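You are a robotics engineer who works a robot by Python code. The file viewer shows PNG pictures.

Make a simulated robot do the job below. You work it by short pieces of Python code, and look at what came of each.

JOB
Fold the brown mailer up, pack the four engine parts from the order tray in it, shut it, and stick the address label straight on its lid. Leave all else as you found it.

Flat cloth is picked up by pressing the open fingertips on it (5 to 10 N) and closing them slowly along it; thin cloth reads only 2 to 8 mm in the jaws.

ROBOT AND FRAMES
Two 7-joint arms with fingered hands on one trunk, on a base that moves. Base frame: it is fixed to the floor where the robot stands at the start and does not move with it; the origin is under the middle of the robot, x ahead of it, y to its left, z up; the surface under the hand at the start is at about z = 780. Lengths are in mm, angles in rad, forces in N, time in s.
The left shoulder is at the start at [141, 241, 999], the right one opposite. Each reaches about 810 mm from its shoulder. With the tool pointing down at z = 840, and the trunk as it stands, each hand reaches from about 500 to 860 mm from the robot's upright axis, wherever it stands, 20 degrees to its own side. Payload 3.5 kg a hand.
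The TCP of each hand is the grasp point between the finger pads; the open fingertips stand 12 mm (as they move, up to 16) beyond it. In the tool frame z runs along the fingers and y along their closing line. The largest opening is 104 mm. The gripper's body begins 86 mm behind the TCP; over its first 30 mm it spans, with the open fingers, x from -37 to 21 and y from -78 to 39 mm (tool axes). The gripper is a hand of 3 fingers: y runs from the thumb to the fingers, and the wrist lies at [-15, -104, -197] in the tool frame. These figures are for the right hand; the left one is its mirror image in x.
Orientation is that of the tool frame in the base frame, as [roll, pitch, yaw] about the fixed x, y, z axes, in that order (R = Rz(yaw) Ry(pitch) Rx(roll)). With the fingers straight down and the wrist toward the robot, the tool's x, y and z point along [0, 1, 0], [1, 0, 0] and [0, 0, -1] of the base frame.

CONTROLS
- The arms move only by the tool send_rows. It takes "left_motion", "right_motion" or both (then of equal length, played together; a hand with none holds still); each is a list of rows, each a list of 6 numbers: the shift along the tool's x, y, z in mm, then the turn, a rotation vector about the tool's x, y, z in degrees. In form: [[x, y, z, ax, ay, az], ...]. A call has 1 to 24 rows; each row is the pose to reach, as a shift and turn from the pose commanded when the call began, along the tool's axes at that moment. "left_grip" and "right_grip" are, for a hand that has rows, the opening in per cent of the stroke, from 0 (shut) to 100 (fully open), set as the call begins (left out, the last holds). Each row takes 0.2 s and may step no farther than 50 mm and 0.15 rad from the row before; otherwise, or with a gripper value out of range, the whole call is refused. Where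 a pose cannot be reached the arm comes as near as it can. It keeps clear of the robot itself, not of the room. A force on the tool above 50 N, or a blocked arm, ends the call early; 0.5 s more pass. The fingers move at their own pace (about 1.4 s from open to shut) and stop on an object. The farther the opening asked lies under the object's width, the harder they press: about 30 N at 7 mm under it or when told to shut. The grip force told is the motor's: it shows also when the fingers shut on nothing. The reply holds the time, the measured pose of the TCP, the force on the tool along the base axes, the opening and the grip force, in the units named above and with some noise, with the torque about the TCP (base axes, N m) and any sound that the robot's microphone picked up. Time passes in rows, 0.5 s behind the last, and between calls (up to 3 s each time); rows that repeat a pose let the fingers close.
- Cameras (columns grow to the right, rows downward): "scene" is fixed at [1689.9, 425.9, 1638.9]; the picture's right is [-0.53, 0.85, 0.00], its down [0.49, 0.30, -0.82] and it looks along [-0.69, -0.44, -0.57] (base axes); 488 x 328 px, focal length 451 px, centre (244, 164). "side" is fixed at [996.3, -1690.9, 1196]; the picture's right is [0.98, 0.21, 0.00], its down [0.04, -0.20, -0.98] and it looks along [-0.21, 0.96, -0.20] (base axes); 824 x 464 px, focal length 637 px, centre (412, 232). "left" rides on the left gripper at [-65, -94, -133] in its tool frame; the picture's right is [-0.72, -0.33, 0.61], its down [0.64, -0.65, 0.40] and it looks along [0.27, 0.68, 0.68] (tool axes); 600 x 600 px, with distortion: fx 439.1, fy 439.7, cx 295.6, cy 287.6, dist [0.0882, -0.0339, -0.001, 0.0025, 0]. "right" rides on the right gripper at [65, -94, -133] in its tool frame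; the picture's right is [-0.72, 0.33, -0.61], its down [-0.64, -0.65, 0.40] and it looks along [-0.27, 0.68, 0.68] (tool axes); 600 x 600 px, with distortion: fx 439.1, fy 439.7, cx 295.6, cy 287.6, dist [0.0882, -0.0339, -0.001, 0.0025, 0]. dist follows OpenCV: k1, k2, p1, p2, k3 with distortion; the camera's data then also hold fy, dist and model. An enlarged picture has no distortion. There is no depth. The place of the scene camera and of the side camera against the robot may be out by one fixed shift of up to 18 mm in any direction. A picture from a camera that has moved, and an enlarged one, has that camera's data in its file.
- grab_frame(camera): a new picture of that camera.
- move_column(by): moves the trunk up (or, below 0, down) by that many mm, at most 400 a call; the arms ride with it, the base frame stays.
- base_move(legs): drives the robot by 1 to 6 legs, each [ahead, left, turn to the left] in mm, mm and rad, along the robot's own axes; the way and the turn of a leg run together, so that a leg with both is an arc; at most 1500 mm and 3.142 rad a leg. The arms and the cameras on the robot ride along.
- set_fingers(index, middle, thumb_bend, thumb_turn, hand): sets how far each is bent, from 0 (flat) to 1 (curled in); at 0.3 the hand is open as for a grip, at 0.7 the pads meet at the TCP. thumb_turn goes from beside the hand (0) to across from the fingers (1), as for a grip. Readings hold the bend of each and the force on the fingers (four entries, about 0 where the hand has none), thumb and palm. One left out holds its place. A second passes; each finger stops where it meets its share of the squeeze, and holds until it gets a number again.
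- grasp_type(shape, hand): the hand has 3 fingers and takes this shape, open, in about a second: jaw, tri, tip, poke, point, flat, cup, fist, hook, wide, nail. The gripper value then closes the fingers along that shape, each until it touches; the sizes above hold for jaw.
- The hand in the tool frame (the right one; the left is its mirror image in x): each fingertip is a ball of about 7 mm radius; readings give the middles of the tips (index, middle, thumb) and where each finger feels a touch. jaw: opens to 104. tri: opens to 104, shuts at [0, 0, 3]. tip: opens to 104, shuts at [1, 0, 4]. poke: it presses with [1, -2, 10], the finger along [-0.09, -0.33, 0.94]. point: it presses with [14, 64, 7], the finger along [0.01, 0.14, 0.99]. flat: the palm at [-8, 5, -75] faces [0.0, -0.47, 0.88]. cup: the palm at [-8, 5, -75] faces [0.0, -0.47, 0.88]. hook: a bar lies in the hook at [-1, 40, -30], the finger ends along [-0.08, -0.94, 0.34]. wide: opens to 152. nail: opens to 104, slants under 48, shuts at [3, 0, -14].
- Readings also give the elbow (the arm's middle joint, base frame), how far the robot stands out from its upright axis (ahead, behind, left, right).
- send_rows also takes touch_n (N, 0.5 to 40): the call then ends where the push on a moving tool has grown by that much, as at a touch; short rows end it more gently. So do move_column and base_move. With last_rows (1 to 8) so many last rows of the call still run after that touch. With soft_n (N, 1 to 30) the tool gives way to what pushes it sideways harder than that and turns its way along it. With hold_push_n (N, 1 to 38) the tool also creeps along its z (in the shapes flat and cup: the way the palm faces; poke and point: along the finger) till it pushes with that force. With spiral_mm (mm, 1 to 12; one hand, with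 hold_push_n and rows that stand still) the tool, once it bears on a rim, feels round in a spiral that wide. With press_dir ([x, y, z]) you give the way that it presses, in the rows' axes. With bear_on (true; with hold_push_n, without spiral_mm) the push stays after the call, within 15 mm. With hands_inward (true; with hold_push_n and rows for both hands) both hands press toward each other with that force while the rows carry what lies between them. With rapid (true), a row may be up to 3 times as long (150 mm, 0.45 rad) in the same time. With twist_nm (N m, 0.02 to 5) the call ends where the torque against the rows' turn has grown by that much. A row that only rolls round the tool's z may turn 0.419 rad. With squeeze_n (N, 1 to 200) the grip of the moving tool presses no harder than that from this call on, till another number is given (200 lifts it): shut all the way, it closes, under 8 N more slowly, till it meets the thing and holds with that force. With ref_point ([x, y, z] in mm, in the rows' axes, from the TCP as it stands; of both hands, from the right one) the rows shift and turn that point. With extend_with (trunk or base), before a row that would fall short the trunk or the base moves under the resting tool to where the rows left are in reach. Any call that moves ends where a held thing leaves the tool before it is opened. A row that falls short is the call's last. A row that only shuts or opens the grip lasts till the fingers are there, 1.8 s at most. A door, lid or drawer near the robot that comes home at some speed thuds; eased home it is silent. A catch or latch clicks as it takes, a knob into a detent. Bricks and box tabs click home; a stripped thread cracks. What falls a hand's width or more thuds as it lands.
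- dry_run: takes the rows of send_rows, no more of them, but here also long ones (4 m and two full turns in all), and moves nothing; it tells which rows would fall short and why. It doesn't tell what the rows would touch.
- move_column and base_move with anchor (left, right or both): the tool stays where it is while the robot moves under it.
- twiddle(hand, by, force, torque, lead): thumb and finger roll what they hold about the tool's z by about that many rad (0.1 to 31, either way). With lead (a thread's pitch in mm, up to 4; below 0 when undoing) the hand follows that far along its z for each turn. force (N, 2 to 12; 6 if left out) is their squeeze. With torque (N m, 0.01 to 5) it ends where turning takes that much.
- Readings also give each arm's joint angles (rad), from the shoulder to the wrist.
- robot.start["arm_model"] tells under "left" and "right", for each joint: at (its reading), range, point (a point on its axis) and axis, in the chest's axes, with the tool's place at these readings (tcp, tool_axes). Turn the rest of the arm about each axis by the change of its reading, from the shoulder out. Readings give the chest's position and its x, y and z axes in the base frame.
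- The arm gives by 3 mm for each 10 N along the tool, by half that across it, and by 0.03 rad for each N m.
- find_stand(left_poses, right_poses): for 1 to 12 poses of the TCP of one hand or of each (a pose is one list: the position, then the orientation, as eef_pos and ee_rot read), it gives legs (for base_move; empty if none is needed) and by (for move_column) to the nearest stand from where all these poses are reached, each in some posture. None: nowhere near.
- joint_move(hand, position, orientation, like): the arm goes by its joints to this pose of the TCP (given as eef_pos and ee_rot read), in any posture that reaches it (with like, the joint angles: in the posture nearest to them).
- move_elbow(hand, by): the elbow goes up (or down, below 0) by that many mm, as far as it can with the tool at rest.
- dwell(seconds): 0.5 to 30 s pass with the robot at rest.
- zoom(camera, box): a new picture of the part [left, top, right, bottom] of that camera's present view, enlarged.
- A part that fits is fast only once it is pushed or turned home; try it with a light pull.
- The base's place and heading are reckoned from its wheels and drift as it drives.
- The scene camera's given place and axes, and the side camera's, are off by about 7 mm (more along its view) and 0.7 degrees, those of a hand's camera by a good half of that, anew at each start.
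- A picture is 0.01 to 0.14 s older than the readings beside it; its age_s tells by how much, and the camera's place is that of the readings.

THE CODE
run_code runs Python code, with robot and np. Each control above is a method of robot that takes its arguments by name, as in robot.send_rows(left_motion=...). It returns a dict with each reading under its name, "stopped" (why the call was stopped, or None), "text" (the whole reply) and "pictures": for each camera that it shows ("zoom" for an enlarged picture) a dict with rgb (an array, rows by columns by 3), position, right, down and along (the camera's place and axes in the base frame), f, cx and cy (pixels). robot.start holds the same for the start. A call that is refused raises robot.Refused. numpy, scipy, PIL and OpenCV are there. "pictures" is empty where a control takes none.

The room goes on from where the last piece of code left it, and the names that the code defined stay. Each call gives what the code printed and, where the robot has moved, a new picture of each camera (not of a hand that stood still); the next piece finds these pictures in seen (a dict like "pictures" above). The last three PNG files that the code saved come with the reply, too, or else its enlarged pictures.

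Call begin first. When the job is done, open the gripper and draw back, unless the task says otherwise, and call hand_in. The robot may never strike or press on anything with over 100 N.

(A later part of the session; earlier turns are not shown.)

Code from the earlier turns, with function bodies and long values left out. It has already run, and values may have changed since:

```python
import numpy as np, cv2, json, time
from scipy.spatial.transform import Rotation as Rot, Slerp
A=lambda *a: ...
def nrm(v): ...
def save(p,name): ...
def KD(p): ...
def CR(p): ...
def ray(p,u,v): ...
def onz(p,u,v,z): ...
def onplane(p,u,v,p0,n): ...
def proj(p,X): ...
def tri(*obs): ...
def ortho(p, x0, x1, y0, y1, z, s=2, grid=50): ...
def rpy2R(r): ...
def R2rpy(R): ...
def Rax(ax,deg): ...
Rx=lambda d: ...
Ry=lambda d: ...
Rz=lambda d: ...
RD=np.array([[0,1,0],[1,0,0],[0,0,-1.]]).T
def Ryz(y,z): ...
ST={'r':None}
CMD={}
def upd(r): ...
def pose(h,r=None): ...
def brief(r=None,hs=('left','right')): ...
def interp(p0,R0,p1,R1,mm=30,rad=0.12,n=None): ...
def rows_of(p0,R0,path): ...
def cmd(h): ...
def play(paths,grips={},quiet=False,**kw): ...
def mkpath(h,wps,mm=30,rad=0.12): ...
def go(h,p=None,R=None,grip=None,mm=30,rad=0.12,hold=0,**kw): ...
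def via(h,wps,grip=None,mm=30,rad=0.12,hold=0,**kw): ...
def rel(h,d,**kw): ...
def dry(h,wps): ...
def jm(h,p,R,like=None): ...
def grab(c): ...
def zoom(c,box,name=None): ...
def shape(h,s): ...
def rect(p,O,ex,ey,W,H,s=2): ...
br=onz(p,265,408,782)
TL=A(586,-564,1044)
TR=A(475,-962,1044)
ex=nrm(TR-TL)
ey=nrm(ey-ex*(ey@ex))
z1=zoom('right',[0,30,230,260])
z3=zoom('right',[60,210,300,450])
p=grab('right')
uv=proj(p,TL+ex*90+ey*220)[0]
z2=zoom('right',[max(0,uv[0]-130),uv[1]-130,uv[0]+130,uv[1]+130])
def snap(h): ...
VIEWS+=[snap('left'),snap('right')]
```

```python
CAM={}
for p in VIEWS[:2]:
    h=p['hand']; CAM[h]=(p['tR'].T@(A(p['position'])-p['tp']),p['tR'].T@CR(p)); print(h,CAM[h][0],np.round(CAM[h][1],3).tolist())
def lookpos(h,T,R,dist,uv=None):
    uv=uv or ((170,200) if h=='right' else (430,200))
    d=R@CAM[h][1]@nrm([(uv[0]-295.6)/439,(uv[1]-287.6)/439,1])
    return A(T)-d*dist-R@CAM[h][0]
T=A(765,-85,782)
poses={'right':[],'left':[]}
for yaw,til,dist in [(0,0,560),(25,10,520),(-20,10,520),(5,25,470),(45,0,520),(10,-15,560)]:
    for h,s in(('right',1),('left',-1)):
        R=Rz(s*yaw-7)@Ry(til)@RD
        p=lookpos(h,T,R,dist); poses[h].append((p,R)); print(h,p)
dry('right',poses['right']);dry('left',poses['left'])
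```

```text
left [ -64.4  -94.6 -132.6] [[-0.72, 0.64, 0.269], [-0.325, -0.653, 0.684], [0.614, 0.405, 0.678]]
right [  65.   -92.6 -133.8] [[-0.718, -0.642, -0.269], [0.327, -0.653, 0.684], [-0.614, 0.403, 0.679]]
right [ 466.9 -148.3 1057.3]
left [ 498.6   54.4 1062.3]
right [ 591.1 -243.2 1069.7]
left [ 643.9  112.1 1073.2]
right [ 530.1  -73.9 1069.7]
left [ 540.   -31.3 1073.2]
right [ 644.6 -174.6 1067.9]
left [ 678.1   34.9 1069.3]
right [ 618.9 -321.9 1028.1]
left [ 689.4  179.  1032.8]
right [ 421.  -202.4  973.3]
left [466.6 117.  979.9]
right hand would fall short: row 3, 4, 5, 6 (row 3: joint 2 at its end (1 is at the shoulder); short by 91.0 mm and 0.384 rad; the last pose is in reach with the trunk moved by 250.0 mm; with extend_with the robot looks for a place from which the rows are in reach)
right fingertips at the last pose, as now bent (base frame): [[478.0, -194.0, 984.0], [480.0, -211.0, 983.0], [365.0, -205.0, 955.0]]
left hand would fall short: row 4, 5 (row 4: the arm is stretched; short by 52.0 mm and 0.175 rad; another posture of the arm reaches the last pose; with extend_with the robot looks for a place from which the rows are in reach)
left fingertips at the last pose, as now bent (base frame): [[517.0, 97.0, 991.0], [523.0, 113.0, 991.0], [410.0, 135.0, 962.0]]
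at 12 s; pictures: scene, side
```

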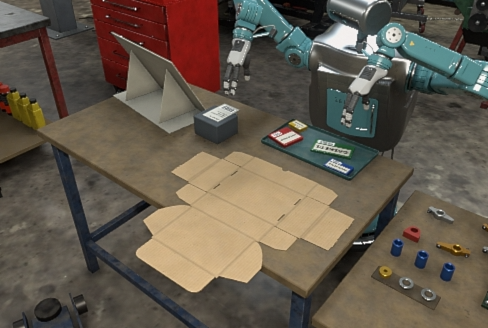

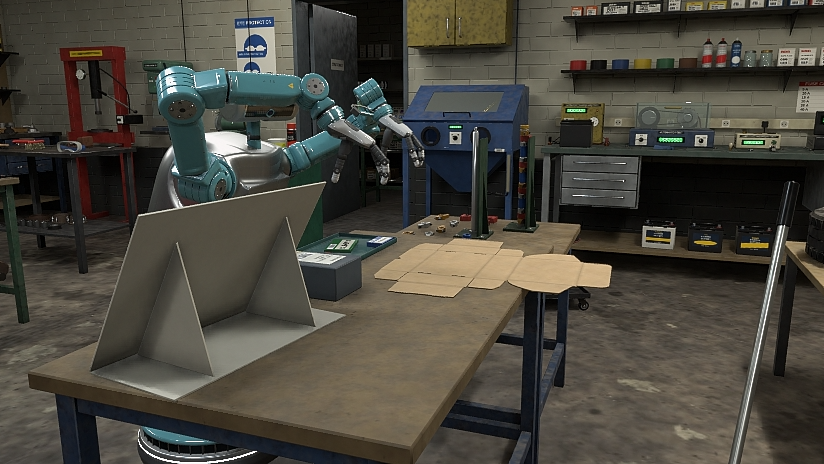

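```python
lib3=r'''
from scipy.optimize import least_squares
AM=robot.start['arm_model']
def _rod(a,t):
    K=np.array([[0,-a[2],a[1]],[a[2],0,-a[0]],[-a[1],a[0],0]]);return np.eye(3)+np.sin(t)*K+(1-np.cos(t))*K@K
_M={h:(A(AM[h]['at']),np.array(AM[h]['point'],float),np.array([nrm(a) for a in AM[h]['axis']]),A(AM[h]['tcp']),np.array(AM[h]['tool_axes'],float).T,np.array(AM[h]['range'],float)) for h in('left','right')}
def chest(r=None):
    r=r or ST['r']; return A(r['chest position']),np.array(r['chest axes'],float).T
def fk(h,q,ch=None,full=False):
    at,P,Ax,t,TR,rg=_M[h]; c,C=ch or chest()
    R=C.copy();o=c.copy();pts=[];axs=[]
    for i in range(7):
        pts.append(R@P[i]+o);axs.append(R@Ax[i])
        Q=_rod(Ax[i],q[i]-at[i]); o=o+R@(P[i]-Q@P[i]);R=R@Q
    if full: return R@t+o,R@TR,np.array(pts),np.array(axs)
    return R@t+o,R@TR
def ik(h,p,R,q0,ch=None,it=60,marg=0.02):
    rg=_M[h][5];q=A(q0).copy();lo=rg[:,0]+marg;hi=rg[:,1]-marg;q=np.clip(q,lo,hi)
    for k in range(it):
        pp,RR,pts,axs=fk(h,q,ch,True)
        e=np.r_[(p-pp)/300,Rot.from_matrix(R@RR.T).as_rotvec()]
        if np.linalg.norm(e)<1e-3: break
        J=np.r_[np.cross(axs,pp-pts).T/300,axs.T]
        free=np.ones(7,bool)
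        for _ in range(3):
            Jf=J*free; dq=Jf.T@np.linalg.solve(Jf@Jf.T+2e-3*np.eye(6),e)
            bad=((q<=lo+1e-6)&(dq<0))|((q>=hi-1e-6)&(dq>0))
            if not bad.any(): break
            free&=~bad
        dq*=min(1,0.4/max(1e-9,np.abs(dq).max())); q=np.clip(q+dq,lo,hi)
    pp,RR=fk(h,q,ch)
    return q,np.linalg.norm(p-pp),np.linalg.norm(Rot.from_matrix(R@RR.T).as_rotvec())
def iks(h,p,R,ch=None,n=12,seed=0):
    rg=_M[h][5];rs=np.random.RandomState(seed);out=[]
    for i in range(n):
        q,e,a=ik(h,A(p),R,rs.uniform(rg[:,0],rg[:,1])*0.8 if i else A(ST['r'][h+'_joint angles']),ch)
        if e<1.5 and a<0.01: out.append((min((q-rg[:,0]).min(),(rg[:,1]-q).min()),q))
    out.sort(key=lambda t:-t[0]);return out
def qof(h): return A(ST['r'][h+'_joint angles'])
def col(by,**kw):
    r=upd(robot.move_column(by=by,**kw)); CMD.clear(); print(r['stopped'],r['chest position'],r['chest axes'][2],r['trunk travel left (down, up)'],r['stands out']); return r
def base(legs,**kw):
    r=upd(robot.base_move(legs=legs,**kw)); CMD.clear(); print(r['stopped'],r['robot x, y, heading'],r['chest position']); return r
'''
open('lib3.py','w').write(lib3); exec(lib3)
for h in('left','right'): print(fk(h,qof(h))[0],pose(h)[0], np.round(fk(h,qof(h))[1]-pose(h)[1],3).tolist())
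print(chest())
for i in range(3):
    r=col(100); brief()
```

```text
[ 561.3  128.2 1021.9] [ 562.7  128.2 1020.5] [[0.001, -0.0, 0.002], [-0.0, -0.001, -0.001], [-0.001, 0.003, -0.0]]
[ 558.9 -261.2 1019. ] [ 559.  -261.1 1018.5] [[0.001, 0.0, -0.001], [0.0, -0.001, -0.0], [-0.0, -0.001, -0.0]]
(array([ 123.7,   -0.4, 1001.6]), array([[ 0.9,  0. ,  0.3],
       [ 0. ,  1. , -0. ],
       [-0.3,  0. ,  0.9]]))
None [81.3, 1.1, 1100.8] [0.2267, -0.0001, 0.974] [-195.0, 559.0] [639.0, 240.0, 440.0, 503.0]
L p [ 560.5  130.7 1118.3] y [0.98, -0.18, -0.0] z [-0.0, 0.0, -1.0] F [-0.2, -0.6, -0.3] w 103.6 g 0.2 ff [0.0, 0.0, 0.1, 0.0, 0.0, 0.1]
R p [ 560.2 -260.6 1117.1] y [1.0, 0.08, -0.0] z [-0.0, 0.0, -1.0] F [0.3, -0.4, 0.0] w 103.7 g 0.0 ff [0.0, 0.0, 0.0, 0.0, 0.1, 0.0]
None [48.1, 0.3, 1201.9] [0.1318, -0.0001, 0.9913] [-295.0, 459.0] [639.0, 240.0, 401.0, 491.0]
L p [ 560.   128.7 1220.2] y [0.99, -0.17, 0.0] z [0.0, 0.01, -1.0] F [0.0, 0.0, -0.7] w 103.6 g 0.0 ff [0.0, 0.0, 0.0, 0.0, 0.0, 0.1]
R p [ 561.7 -261.  1216.8] y [1.0, 0.08, -0.01] z [-0.01, 0.0, -1.0] F [0.3, 0.1, -0.3] w 103.7 g 0.0 ff [0.0, 0.0, 0.0, 0.0, 0.1, 0.1]
None [24.1, -0.4, 1300.4] [0.0647, 0.0, 0.9979] [-395.0, 359.0] [639.0, 240.0, 368.0, 481.0]
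L p [ 561.4  130.3 1317.9] y [0.98, -0.17, 0.0] z [0.0, 0.01, -1.0] F [0.4, 0.1, 0.2] w 103.6 g 0.1 ff [0.1, 0.0, 0.1, 0.1, 0.0, 0.0]
R p [ 560.4 -260.4 1315.8] y [1.0, 0.09, -0.0] z [-0.0, 0.0, -1.0] F [-0.6, 0.9, 0.0] w 103.7 g 0.0 ff [0.0, 0.0, 0.1, 0.0, 0.0, 0.0]
at 17 s; pictures: scene, right, left, side
```

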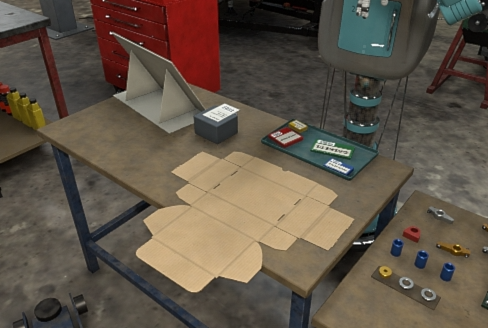

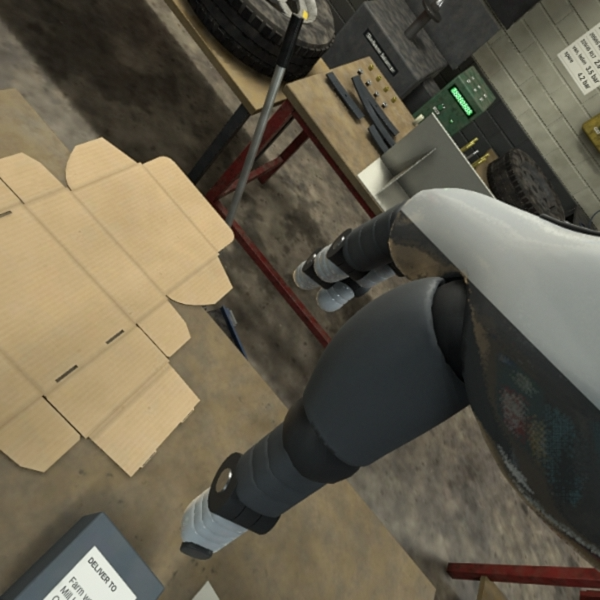

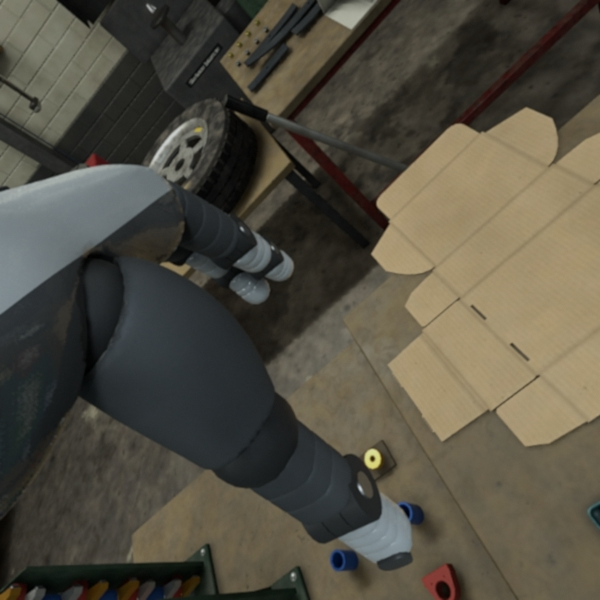

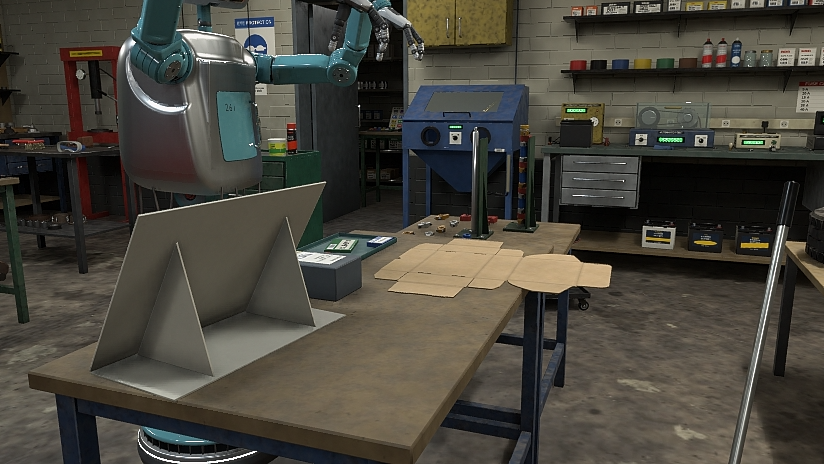

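```python
z=zoom('side',[40,100,440,464],'a.png')
z=zoom('scene',[290,40,460,300],'b.png')
sd=seen['side']
for uv in[(160,192),(215,198),(258,180),(122,170),(258,120)]: print(uv,onplane(sd,*uv,[0,-100,0],[0,1,0]))
VIEWS+=[snap('left'),snap('right')]
```

```text
(160, 192) [ -77.9 -100.   944.7]
(215, 198) [  91.2 -100.   933. ]
(258, 180) [ 222.5 -100.   986.4]
(122, 170) [-193.3 -100.  1004.1]
(258, 120) [ 230.9 -100.  1146.6]
at 17 s; pictures: a.png, b.png
```

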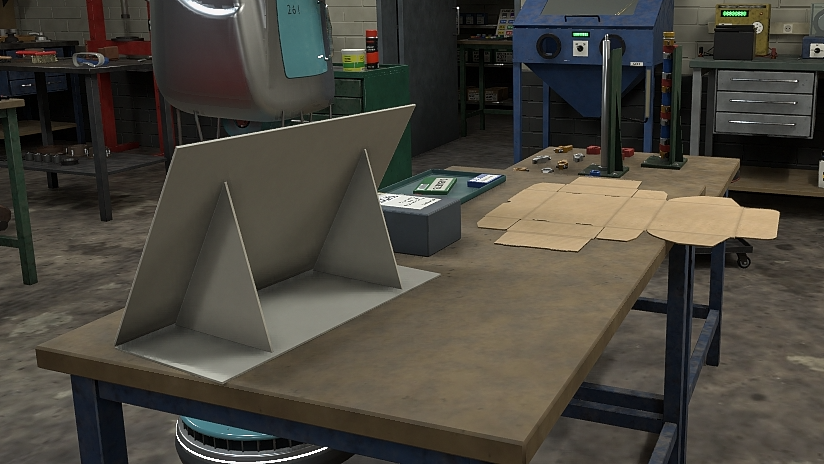

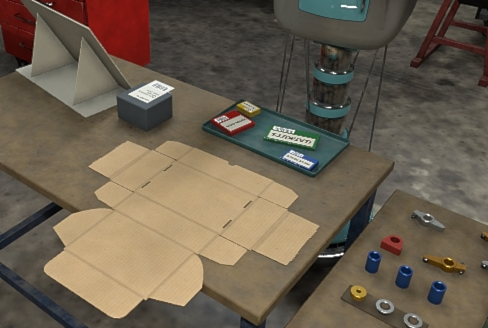

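```python
col(-100)
poses={'right':[],'left':[]}
for h,s in(('right',1),('left',-1)):
    q=qof(h)
    for yaw,til,dist in [(0,0,560),(25,5,500),(45,0,520),(20,-15,560),(0,-10,470),(-15,5,520),(5,18,480)]:
        R=Rz(s*yaw-7)@Ry(til)@RD
        p=lookpos(h,T,R,dist); q,e,a=ik(h,p,R,q); print(h,p,round(e),np.round(q,2).tolist())
        if e<2: poses[h].append((p,R))
dry('right',poses['right']);dry('left',poses['left'])
```

```text
None [46.4, 0.3, 1201.2] [0.1304, 0.0001, 0.9915] [-295.0, 459.0] [638.0, 240.0, 380.0, 494.0]
right [ 466.9 -148.3 1057.3] 0 [-0.69, 2.55, 0.93, 2.21, 1.29, -1.13, 1.75]
right [ 579.3 -245.8 1034.2] 0 [-0.86, 2.38, 0.85, 1.63, 1.71, -0.76, 0.49]
right [ 618.9 -321.9 1028.1] 0 [-1.11, 2.27, 1.1, 1.24, 2.13, -0.84, -0.49]
right [ 446.6 -260.3  973.3] 0 [-0.99, 1.79, 0.81, 2.44, 0.46, -0.84, 1.33]
right [ 495.6 -146.3  949. ] 3 [-1.13, 2.55, 0.95, 2.2, 0.66, -1.29, 2.01]
right [ 507.6  -85.3 1049.9] 36 [-1.13, 2.55, 1.41, 1.99, 1.25, -1.5, 1.78]
right [ 606.5 -173.8 1060.5] 24 [-1.13, 2.55, 1.34, 1.4, 1.58, -1.28, 0.85]
left [ 498.6   54.4 1062.3] 0 [1.3, 0.29, -0.89, 1.96, 0.68, -1.95, 1.0]
left [ 632.5  117.5 1038.2] 0 [1.41, 0.33, -0.85, 1.23, 0.99, -1.47, 0.11]
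left [ 689.4  179.  1032.8] 0 [1.56, 0.25, -0.77, 0.58, 1.26, -1.35, -0.73]
left [506.2 165.7 979.9] 0 [0.8, 0.85, -0.69, 2.19, 0.72, -1.18, 0.54]
left [524.2  44.6 954.3] 0 [0.95, 0.3, -0.95, 1.97, 0.22, -1.64, 0.92]
left [ 521.2  -15.3 1054. ] 0 [1.48, 0.06, -1.1, 1.58, 0.73, -1.93, 1.3]
left [ 640.8   43.6 1062.8] 0 [1.71, -0.08, -1.03, 0.55, 0.99, -1.54, 0.35]
every row is in reach
right fingertips at the last pose, as now bent (base frame): [[501.0, -241.0, 984.0], [506.0, -258.0, 983.0], [392.0, -273.0, 955.0]]
every row is in reach
left fingertips at the last pose, as now bent (base frame): [[694.0, 25.0, 1042.0], [698.0, 42.0, 1041.0], [587.0, 54.0, 1079.0]]
at 19 s; pictures: scene, right, left, side
```

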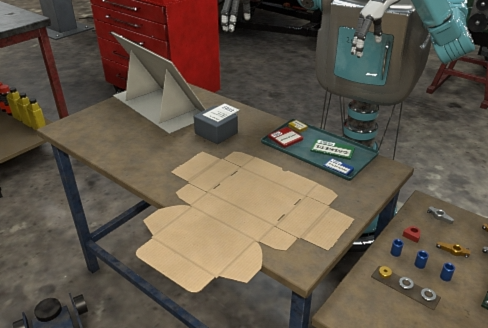

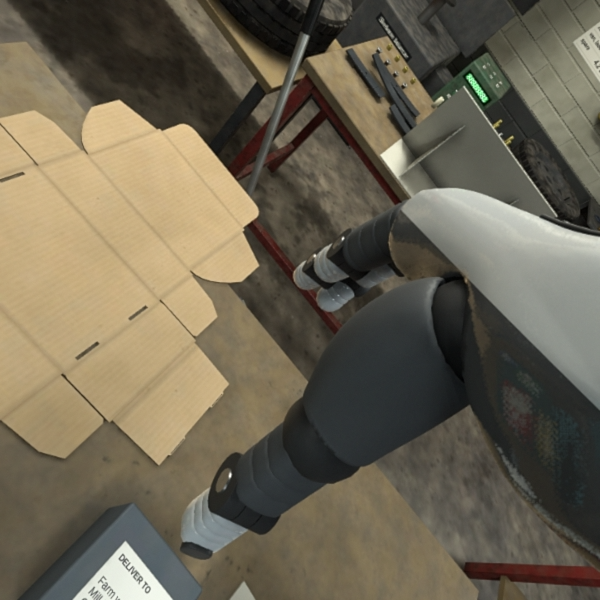

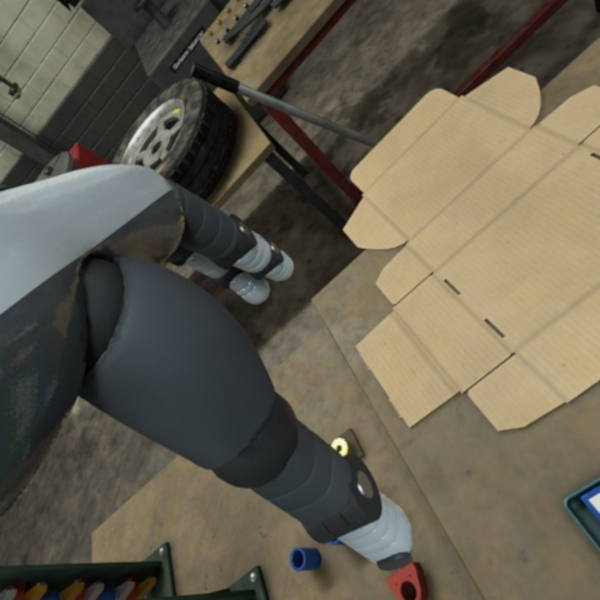

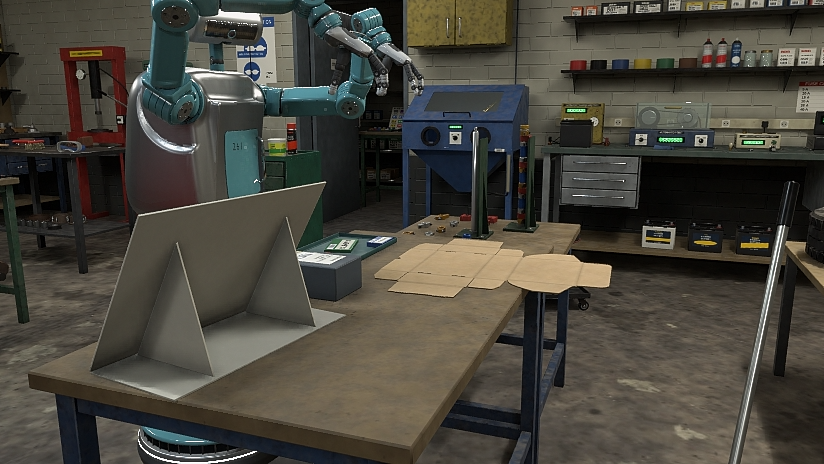

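```python
ql=qof('left');print(ql,qof('right'));print(fk('right',ql)[0],fk('left',ql)[0])
q,e,a=ik('right',A(560,-260,1150),RD,ql);print(np.round(q,2).tolist(),e)
r=jm('right',[560,-260,1150],RD,like=q);print(qof('right'))
```

```text
[ 1.6  0.3 -0.6  1.5  0.8 -2.   0.6] [-0.4  2.5  0.8  1.6  2.  -1.   0.6]
[ 559.7 -129.5 1220.7] [ 559.6  130.  1220.7]
[1.41, 0.65, -0.6, 1.74, 0.89, -1.89, 0.61] 0.01261876205216683
R p [ 559.1 -260.1 1149.6] y [1.0, 0.0, 0.0] z [0.0, -0.01, -1.0] F [0.3, -0.7, 1.1] w 103.7 g 0.1 ff [0.0, 0.0, 0.1, 0.1, 0.0, 0.0]
[ 1.5  0.8 -0.8  1.7  1.  -1.8  0.7]
at 23 s; pictures: scene, right, side
```

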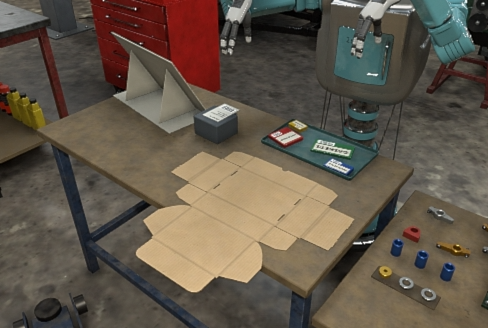

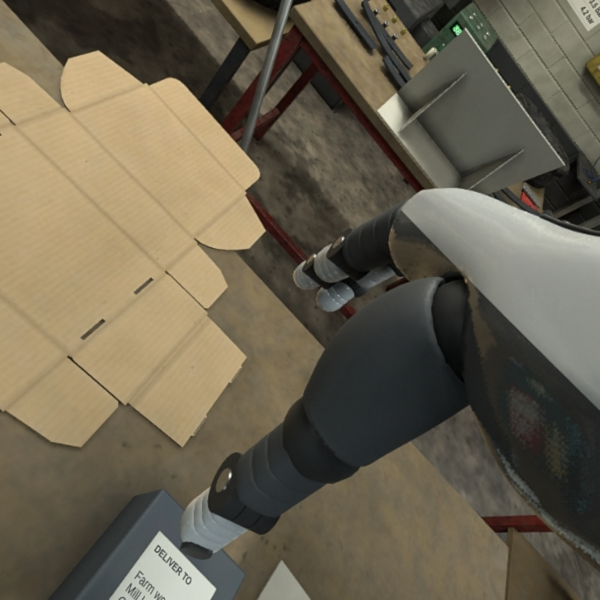

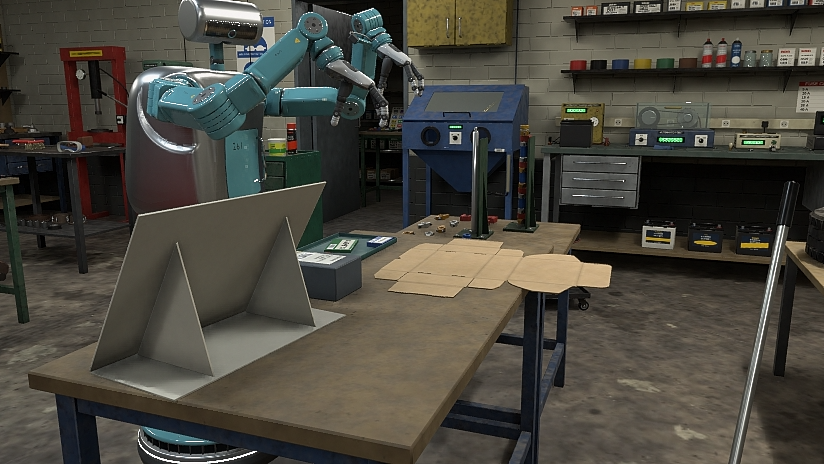

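```python
go('left',[520,260,1150],RD)
for h,s in(('right',1),('left',-1)):
    for yaw,til,dist in [(0,0,560),(25,5,500),(45,0,520),(20,-15,560),(0,-10,470),(-15,5,520),(5,15,470)]:
        R=Rz(s*yaw-7)@Ry(til)@RD
        p=lookpos(h,T,R,dist)
        r=go(h,p,R,hold=2,quiet=True); print(h,p,pose(h)[0],np.round(qof(h),1))
        VIEWS.append(snap(h))
    go(h,[520,-s*280,1120],RD)
ims=[cv2.resize(np.array(v['rgb']),(300,300)) for v in VIEWS]
while len(ims)%5: ims.append(ims[0]*0)
save(np.vstack([np.hstack(ims[i:i+5]) for i in range(0,len(ims),5)]),'a.png')
```

```text
L p [ 522.4  258.2 1147.7] y [1.0, -0.0, 0.0] z [0.0, -0.0, -1.0] F [0.3, -0.7, 0.2] w 103.6 g 0.0 ff [0.0, 0.1, 0.0, 0.0, 0.0, 0.0]
right [ 466.9 -148.3 1057.3] [ 469.9 -147.9 1057.7] [ 1.6  0.7 -1.2  2.2  1.  -1.8  1.4]
right [ 579.3 -245.8 1034.2] [ 574.8 -245.  1031.7] [ 1.5  0.9 -1.2  1.7  1.2 -1.3  0.4]
right [ 618.9 -321.9 1028.1] [ 611.8 -321.6 1026.9] [ 1.5  0.9 -1.1  1.3  1.5 -1.2 -0.3]
right [ 446.6 -260.3  973.3] [ 449.4 -261.1  973.9] [ 1.   1.4 -1.1  2.4  0.6 -1.   1.1]
right [ 495.6 -146.3  949. ] [ 495.5 -146.   951.2] [ 1.1  0.7 -1.2  2.2  0.4 -1.7  1.4]
right [ 507.6  -85.3 1049.9] [ 506.   -86.6 1053.4] [ 1.6  0.4 -1.2  1.8  0.9 -2.   1.6]
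right [ 596.8 -172.9 1043.2] [ 599.  -171.5 1041.7] [ 1.6  0.5 -1.3  1.4  1.2 -1.6  0.8]
R p [ 522.  -278.9 1118.1] y [1.0, -0.0, 0.0] z [0.0, -0.0, -1.0] F [0.9, -0.2, -0.6] w 103.7 g 0.0 ff [0.0, 0.0, 0.0, 0.1, 0.0, 0.0]
left [ 498.6   54.4 1062.3] [ 497.4   55.7 1062. ] [ 1.5  0.4 -1.1  2.   0.9 -1.8  1.2]
left [ 632.5  117.5 1038.2] [ 633.5  120.5 1037.9] [ 1.5  0.4 -1.1  1.2  1.2 -1.4  0.2]
left [ 689.4  179.  1032.8] [ 687.2  179.  1035.5] [ 1.6  0.3 -0.9  0.6  1.4 -1.3 -0.7]
left [506.2 165.7 979.9] [507.2 164.3 979.5] [ 1.   1.  -0.9  2.2  0.7 -1.1  0.7]
left [524.2  44.6 954.3] [524.9  41.4 952.2] [ 1.1  0.4 -1.1  2.   0.3 -1.6  1.1]
left [ 521.2  -15.3 1054. ] [ 521.1  -12.9 1053.9] [ 1.5  0.1 -1.1  1.6  0.8 -1.9  1.3]
left [ 631.    45.  1045.8] [ 631.8   46.3 1049. ] [ 1.7  0.1 -1.2  0.9  1.1 -1.5  0.5]
L p [ 518.8  276.7 1119.6] y [1.0, 0.0, 0.0] z [0.0, 0.0, -1.0] F [0.2, -1.2, -0.1] w 103.6 g 0.0 ff [0.0, 0.0, 0.0, 0.0, 0.0, 0.0]
at 52 s; pictures: scene, right, left, side, a.png
```

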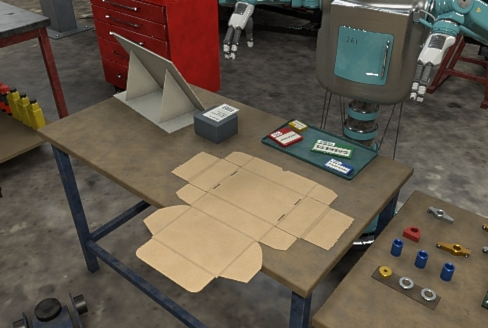

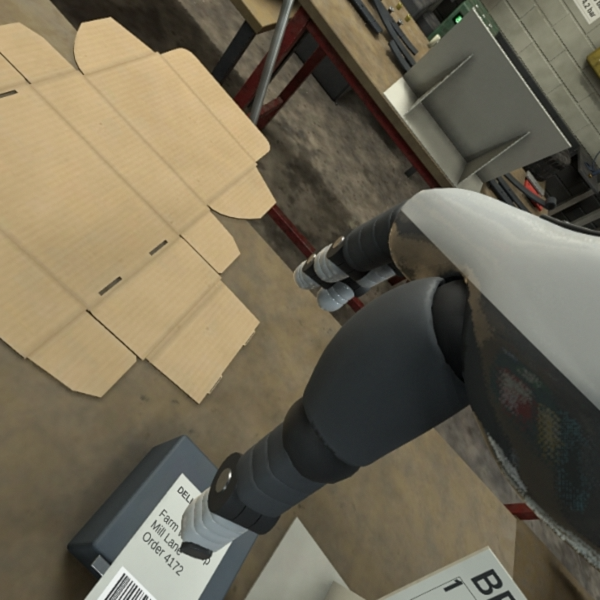

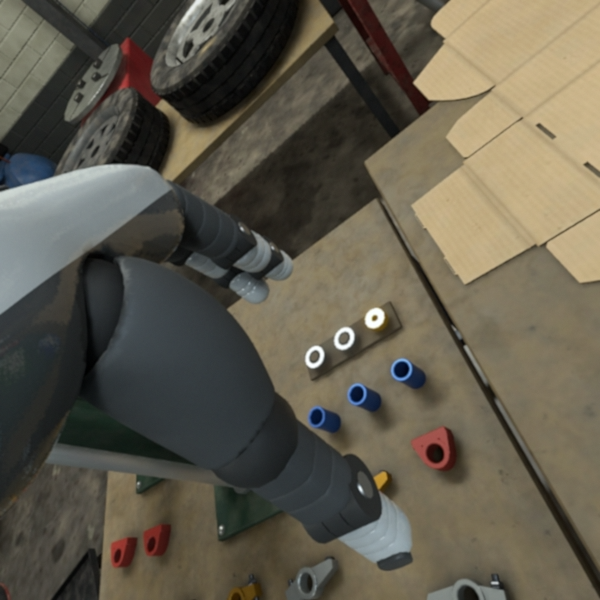

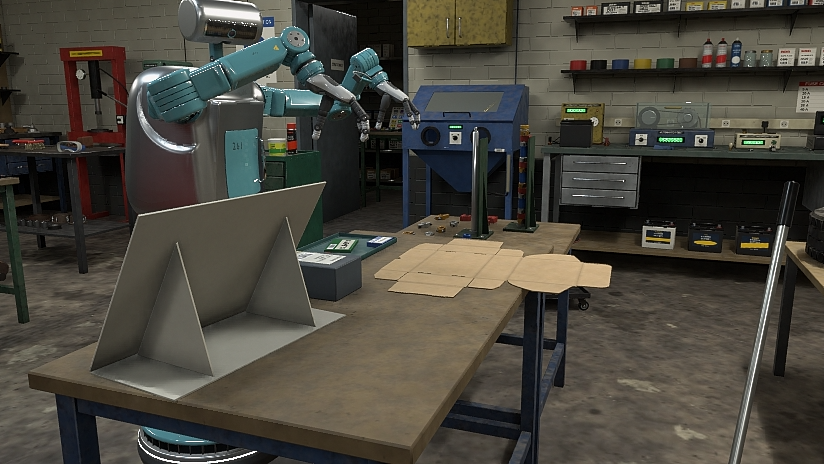

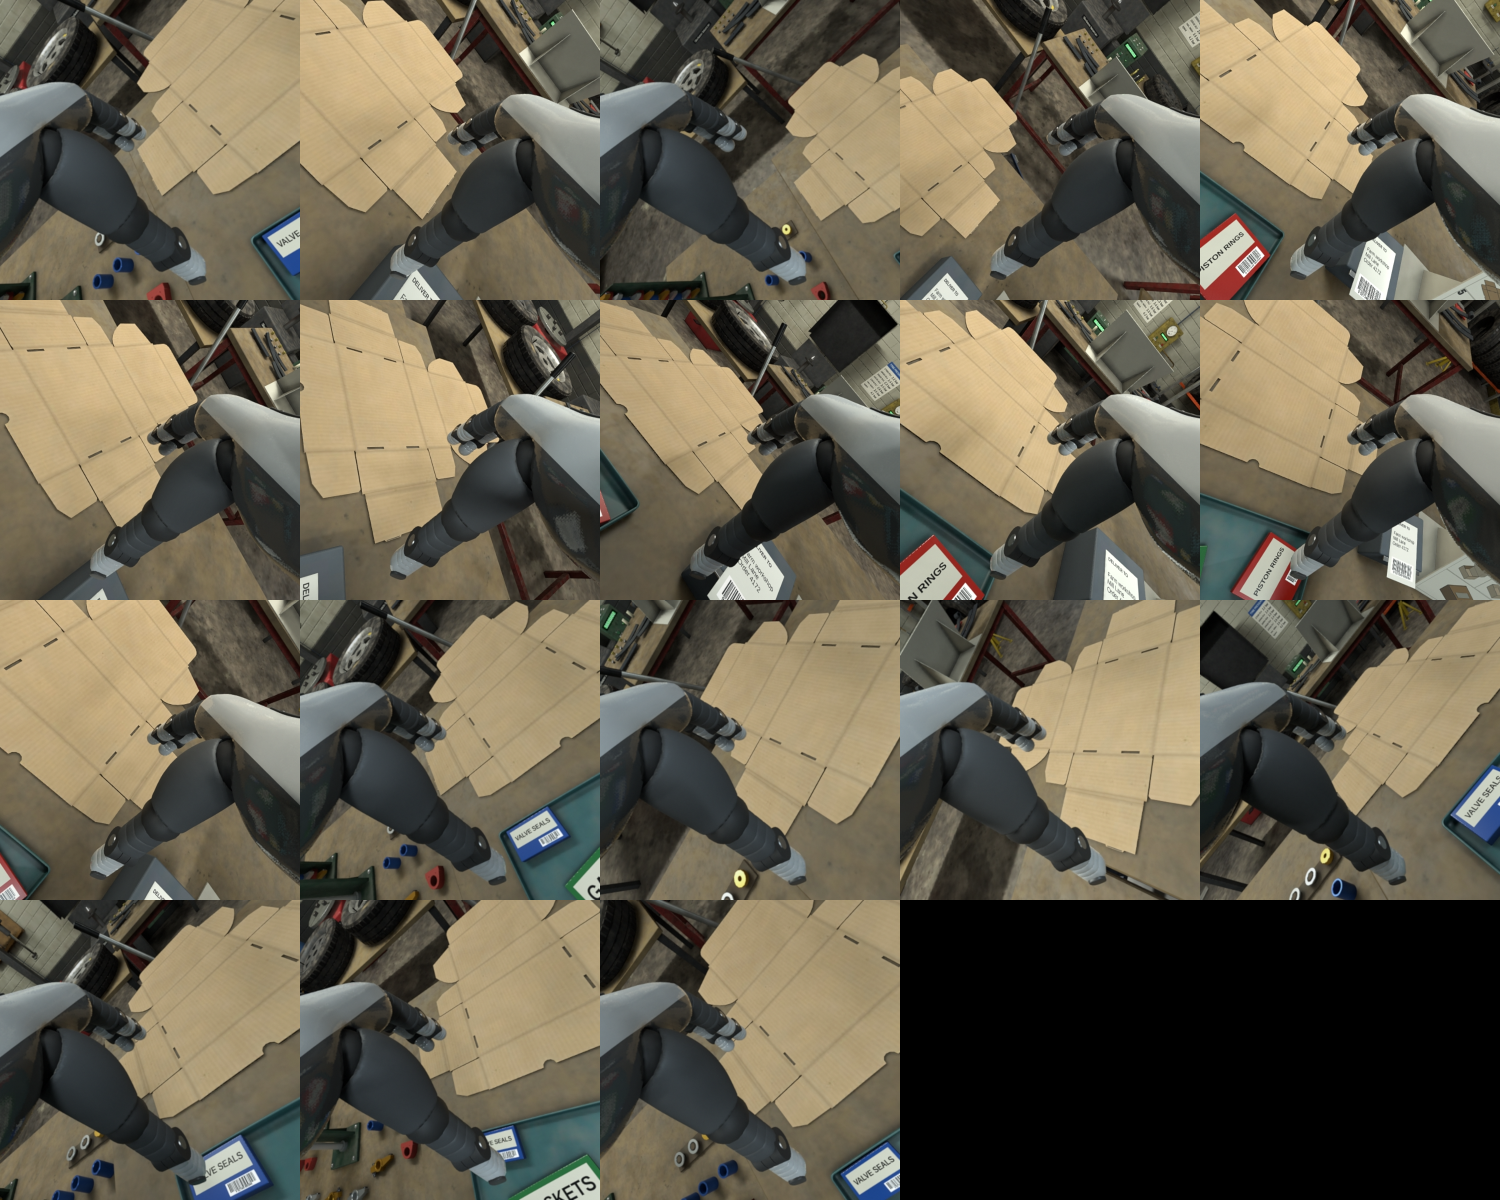

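```python
from scipy import ndimage as ndi
SL0=np.array([[821,27,782],[734,37,782],[794,-212,782],[707,-203,782.]])
def findslot(p,X,rad=22):
    uv=proj(p,X)[0]
    if not(12<uv[0]<p['rgb'].shape[1]-12 and 12<uv[1]<p['rgb'].shape[0]-12): return None
    s=4
    im=ortho(p,X[0]-34,X[0]+34,X[1]-rad,X[1]+rad,X[2],s,0).astype(float)
    g=im[...,0]
    if (g==0).mean()>0.0: 
        g=np.where(g==0,np.median(g),g)
    m=g<np.median(g)*0.66
    lab,n=ndi.label(m)
    best=None
    for i in range(1,n+1):
        yy,xx=np.nonzero(lab==i)
        L=(yy.max()-yy.min())/s;W=(xx.max()-xx.min())/s
        if 27<L<42 and W<13 and len(yy)/s/s>60:
            best=(X[0]+34-(yy.mean()+.5)/s,X[1]+rad-(xx.mean()+.5)/s,X[2])
    if best is None: return None
    return proj(p,best)[0]
OBS=[]
for i,v in enumerate(VIEWS):
    for j,X in enumerate(SL0):
        uv=findslot(v,X)
        if uv is not None: OBS.append((i,j,uv))
print(len(OBS))
COR={'left':np.zeros(6),'right':np.zeros(6)}
def corr(p,c):
    q=dict(p);C=CR(p)@Rot.from_rotvec(np.radians(c[3:])).as_matrix()
    q['position']=A(p['position'])+CR(p)@c[:3];q['right'],q['down'],q['along']=C.T;return q
def res(x,prior=True):
    c={'left':x[:6],'right':x[6:12]};P=x[12:].reshape(4,3)
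    out=[(proj(corr(VIEWS[i],c[VIEWS[i]['hand']]),P[j])[0]-uv) for i,j,uv in OBS]
    out=np.concatenate(out)
    if prior: out=np.r_[out,x[0:3]/4,x[3:6]/.4,x[6:9]/4,x[9:12]/.4,(P[:,2]-P[:,2].mean())*3]
    return out
x0=np.r_[np.zeros(12),SL0.ravel()]
s=least_squares(res,x0,loss='soft_l1')
print(np.round(s.x[:12],2).tolist());print(s.x[12:].reshape(4,3));rr=res(s.x,False).reshape(-1,2);print(rr.std())
for o,e in zip(OBS,rr): print(o[0],o[1],e,end=' ; ')
```

```text
65
[-2.73, 3.4, 2.41, -0.07, 0.0, 0.0, 2.82, -0.8, -9.79, 0.22, -0.01, -0.26]
[[ 817.2   33.9  782.7]
 [ 731.    43.7  782.7]
 [ 789.9 -204.4  782.8]
 [ 703.7 -194.4  782.7]]
0.5487604456922829
0 0 [-0.1  0.1] ; 0 1 [-0.2  0.1] ; 0 2 [-0.1 -0.3] ; 1 0 [-0.  -0.3] ; 1 2 [0.  0.1] ; 1 3 [-0.1 -0.1] ; 2 0 [-0.1 -0.1] ; 2 1 [0.5 0.3] ; 3 2 [0.1 0.9] ; 3 3 [0.3 0.9] ; 4 0 [0.1 0.6] ; 4 1 [0.2 0.6] ; 4 2 [0.2 0.5] ; 4 3 [0.2 0.7] ; 5 0 [ 0.7 -0.6] ; 5 1 [ 1.4 -0.9] ; 5 2 [ 0.7 -0.7] ; 5 3 [ 1.3 -1. ] ; 6 0 [-0.1 -0.8] ; 6 1 [-0.6 -1.1] ; 6 2 [ 0.2 -0.6] ; 6 3 [ 0.2 -0.7] ; 7 0 [-0.4 -0.7] ; 7 1 [-0.7 -0.8] ; 7 2 [-0.3 -0.2] ; 7 3 [-0.1 -0.3] ; 8 0 [-0.2  0.7] ; 8 1 [0.1 0.6] ; 8 2 [-0.5  0.6] ; 8 3 [-0.3  0.3] ; 9 0 [0.2 0.2] ; 9 1 [0.4 0. ] ; 9 2 [-0.   0.2] ; 9 3 [0.  0.1] ; 10 0 [-0.2  0.3] ; 10 1 [-0.4 -0. ] ; 10 2 [-0.5  0.6] ; 10 3 [-0.6  0.5] ; 11 0 [0.6 0.1] ; 11 1 [ 0.8 -0. ] ; 11 2 [0.4 0. ] ; 11 3 [0.4 0. ] ; 12 0 [0.5 0.5] ; 12 1 [0.3 0.4] ; 12 2 [0.7 0.5] ; 12 3 [0.4 0.5] ; 13 0 [-0.9 -0.3] ; 13 1 [-1.1 -0.2] ; 13 2 [-1.  -0.2] ; 13 3 [-1.1  0. ] ; 14 0 [-0.8  0.1] ; 14 1 [-0.6  0.2] ; 14 2 [-0.8 -0.1] ; 14 3 [-0.3 -0.1] ; 15 0 [ 0.5 -0.3] ; 15 1 [ 0.7 -0.1] ; 15 2 [0.6 0.4] ; 15 3 [0.4 0.8] ; 16 0 [ 0.6 -0.7] ; 16 1 [ 0.7 -0.8] ; 16 2 [ 0.2 -0.8] ; 16 3 [ 0.1 -1. ] ; 17 0 [-0.8  0.2] ; 17 1 [-0.8  0.1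] ; 17 2 [-1.6  0.2] ;
at 52 s; pictures: none, as the robot has not moved
```

```python
COR={'left':s.x[:6].copy(),'right':s.x[6:12].copy(),'scene':np.zeros(6),'side':np.zeros(6)}
SL=s.x[12:].reshape(4,3)
def cc(h,p=None):
    p=p if p is not None else grab(h)
    return corr(p,COR[h])
def cz(h,box,name=None):
    raw=grab(h); z=zoom(h,box,name)
    # apply the same rigid correction as for the full picture
    c=COR[h];C0=CR(raw);dR=C0@Rot.from_rotvec(np.radians(c[3:])).as_matrix()@C0.T
    q=dict(z);q['position']=A(z['position'])+C0@c[:3];q['right'],q['down'],q['along']=(dR@CR(z)).T;return q
B={'o':A(SL[:,0].mean(),SL[:,1].mean(),780),'yaw':-6.55}
def BR(): return Rz(B['yaw'])
def W(u,v=None,w=None):
    X=A(u) if v is None else A(u,v,w)
    return B['o']+X@BR().T
def Bx(X): return (A(X)-B['o'])@BR()
def bview(p,u0,u1,v0,v1,w=2.7,s=2,grid=20):
    im=rect(p,W(u1,v1,w),-BR()[:,1],-BR()[:,0],v1-v0,u1-u0,s)
    if grid:
        ov=im.copy();H,Wd=im.shape[:2]
        for x in np.arange(np.ceil(u0/grid)*grid,u1,grid): cv2.line(ov,(0,int((u1-x)*s)),(Wd,int((u1-x)*s)),(0,255,255),1)
        for y in np.arange(np.ceil(v0/grid)*grid,v1,grid): cv2.line(ov,(int((v1-y)*s),0),(int((v1-y)*s),H),(0,255,255),1)
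        im=cv2.addWeighted(im,.82,ov,.18,0)
        for x in np.arange(np.ceil(u0/grid)*grid,u1,grid): cv2.putText(im,str(int(x)),(2,int((u1-x)*s)+4),0,.38,(255,255,0),1)
        for y in np.arange(np.ceil(v0/grid)*grid,v1,grid): cv2.putText(im,str(int(y)),(int((v1-y)*s)-12,12),0,.38,(255,255,0),1)
    return im
save(bview(cc('right',VIEWS[6]),-180,200,-330,60,s=3),'a.png')
save(bview(cc('left',VIEWS[13]),-180,200,-60,330,s=3),'b.png')
save(bview(cc('right',VIEWS[10]),60,420,-220,220,s=2.6),'c.png')
```

```text
at 52 s; pictures: a.png, b.png, c.png
```

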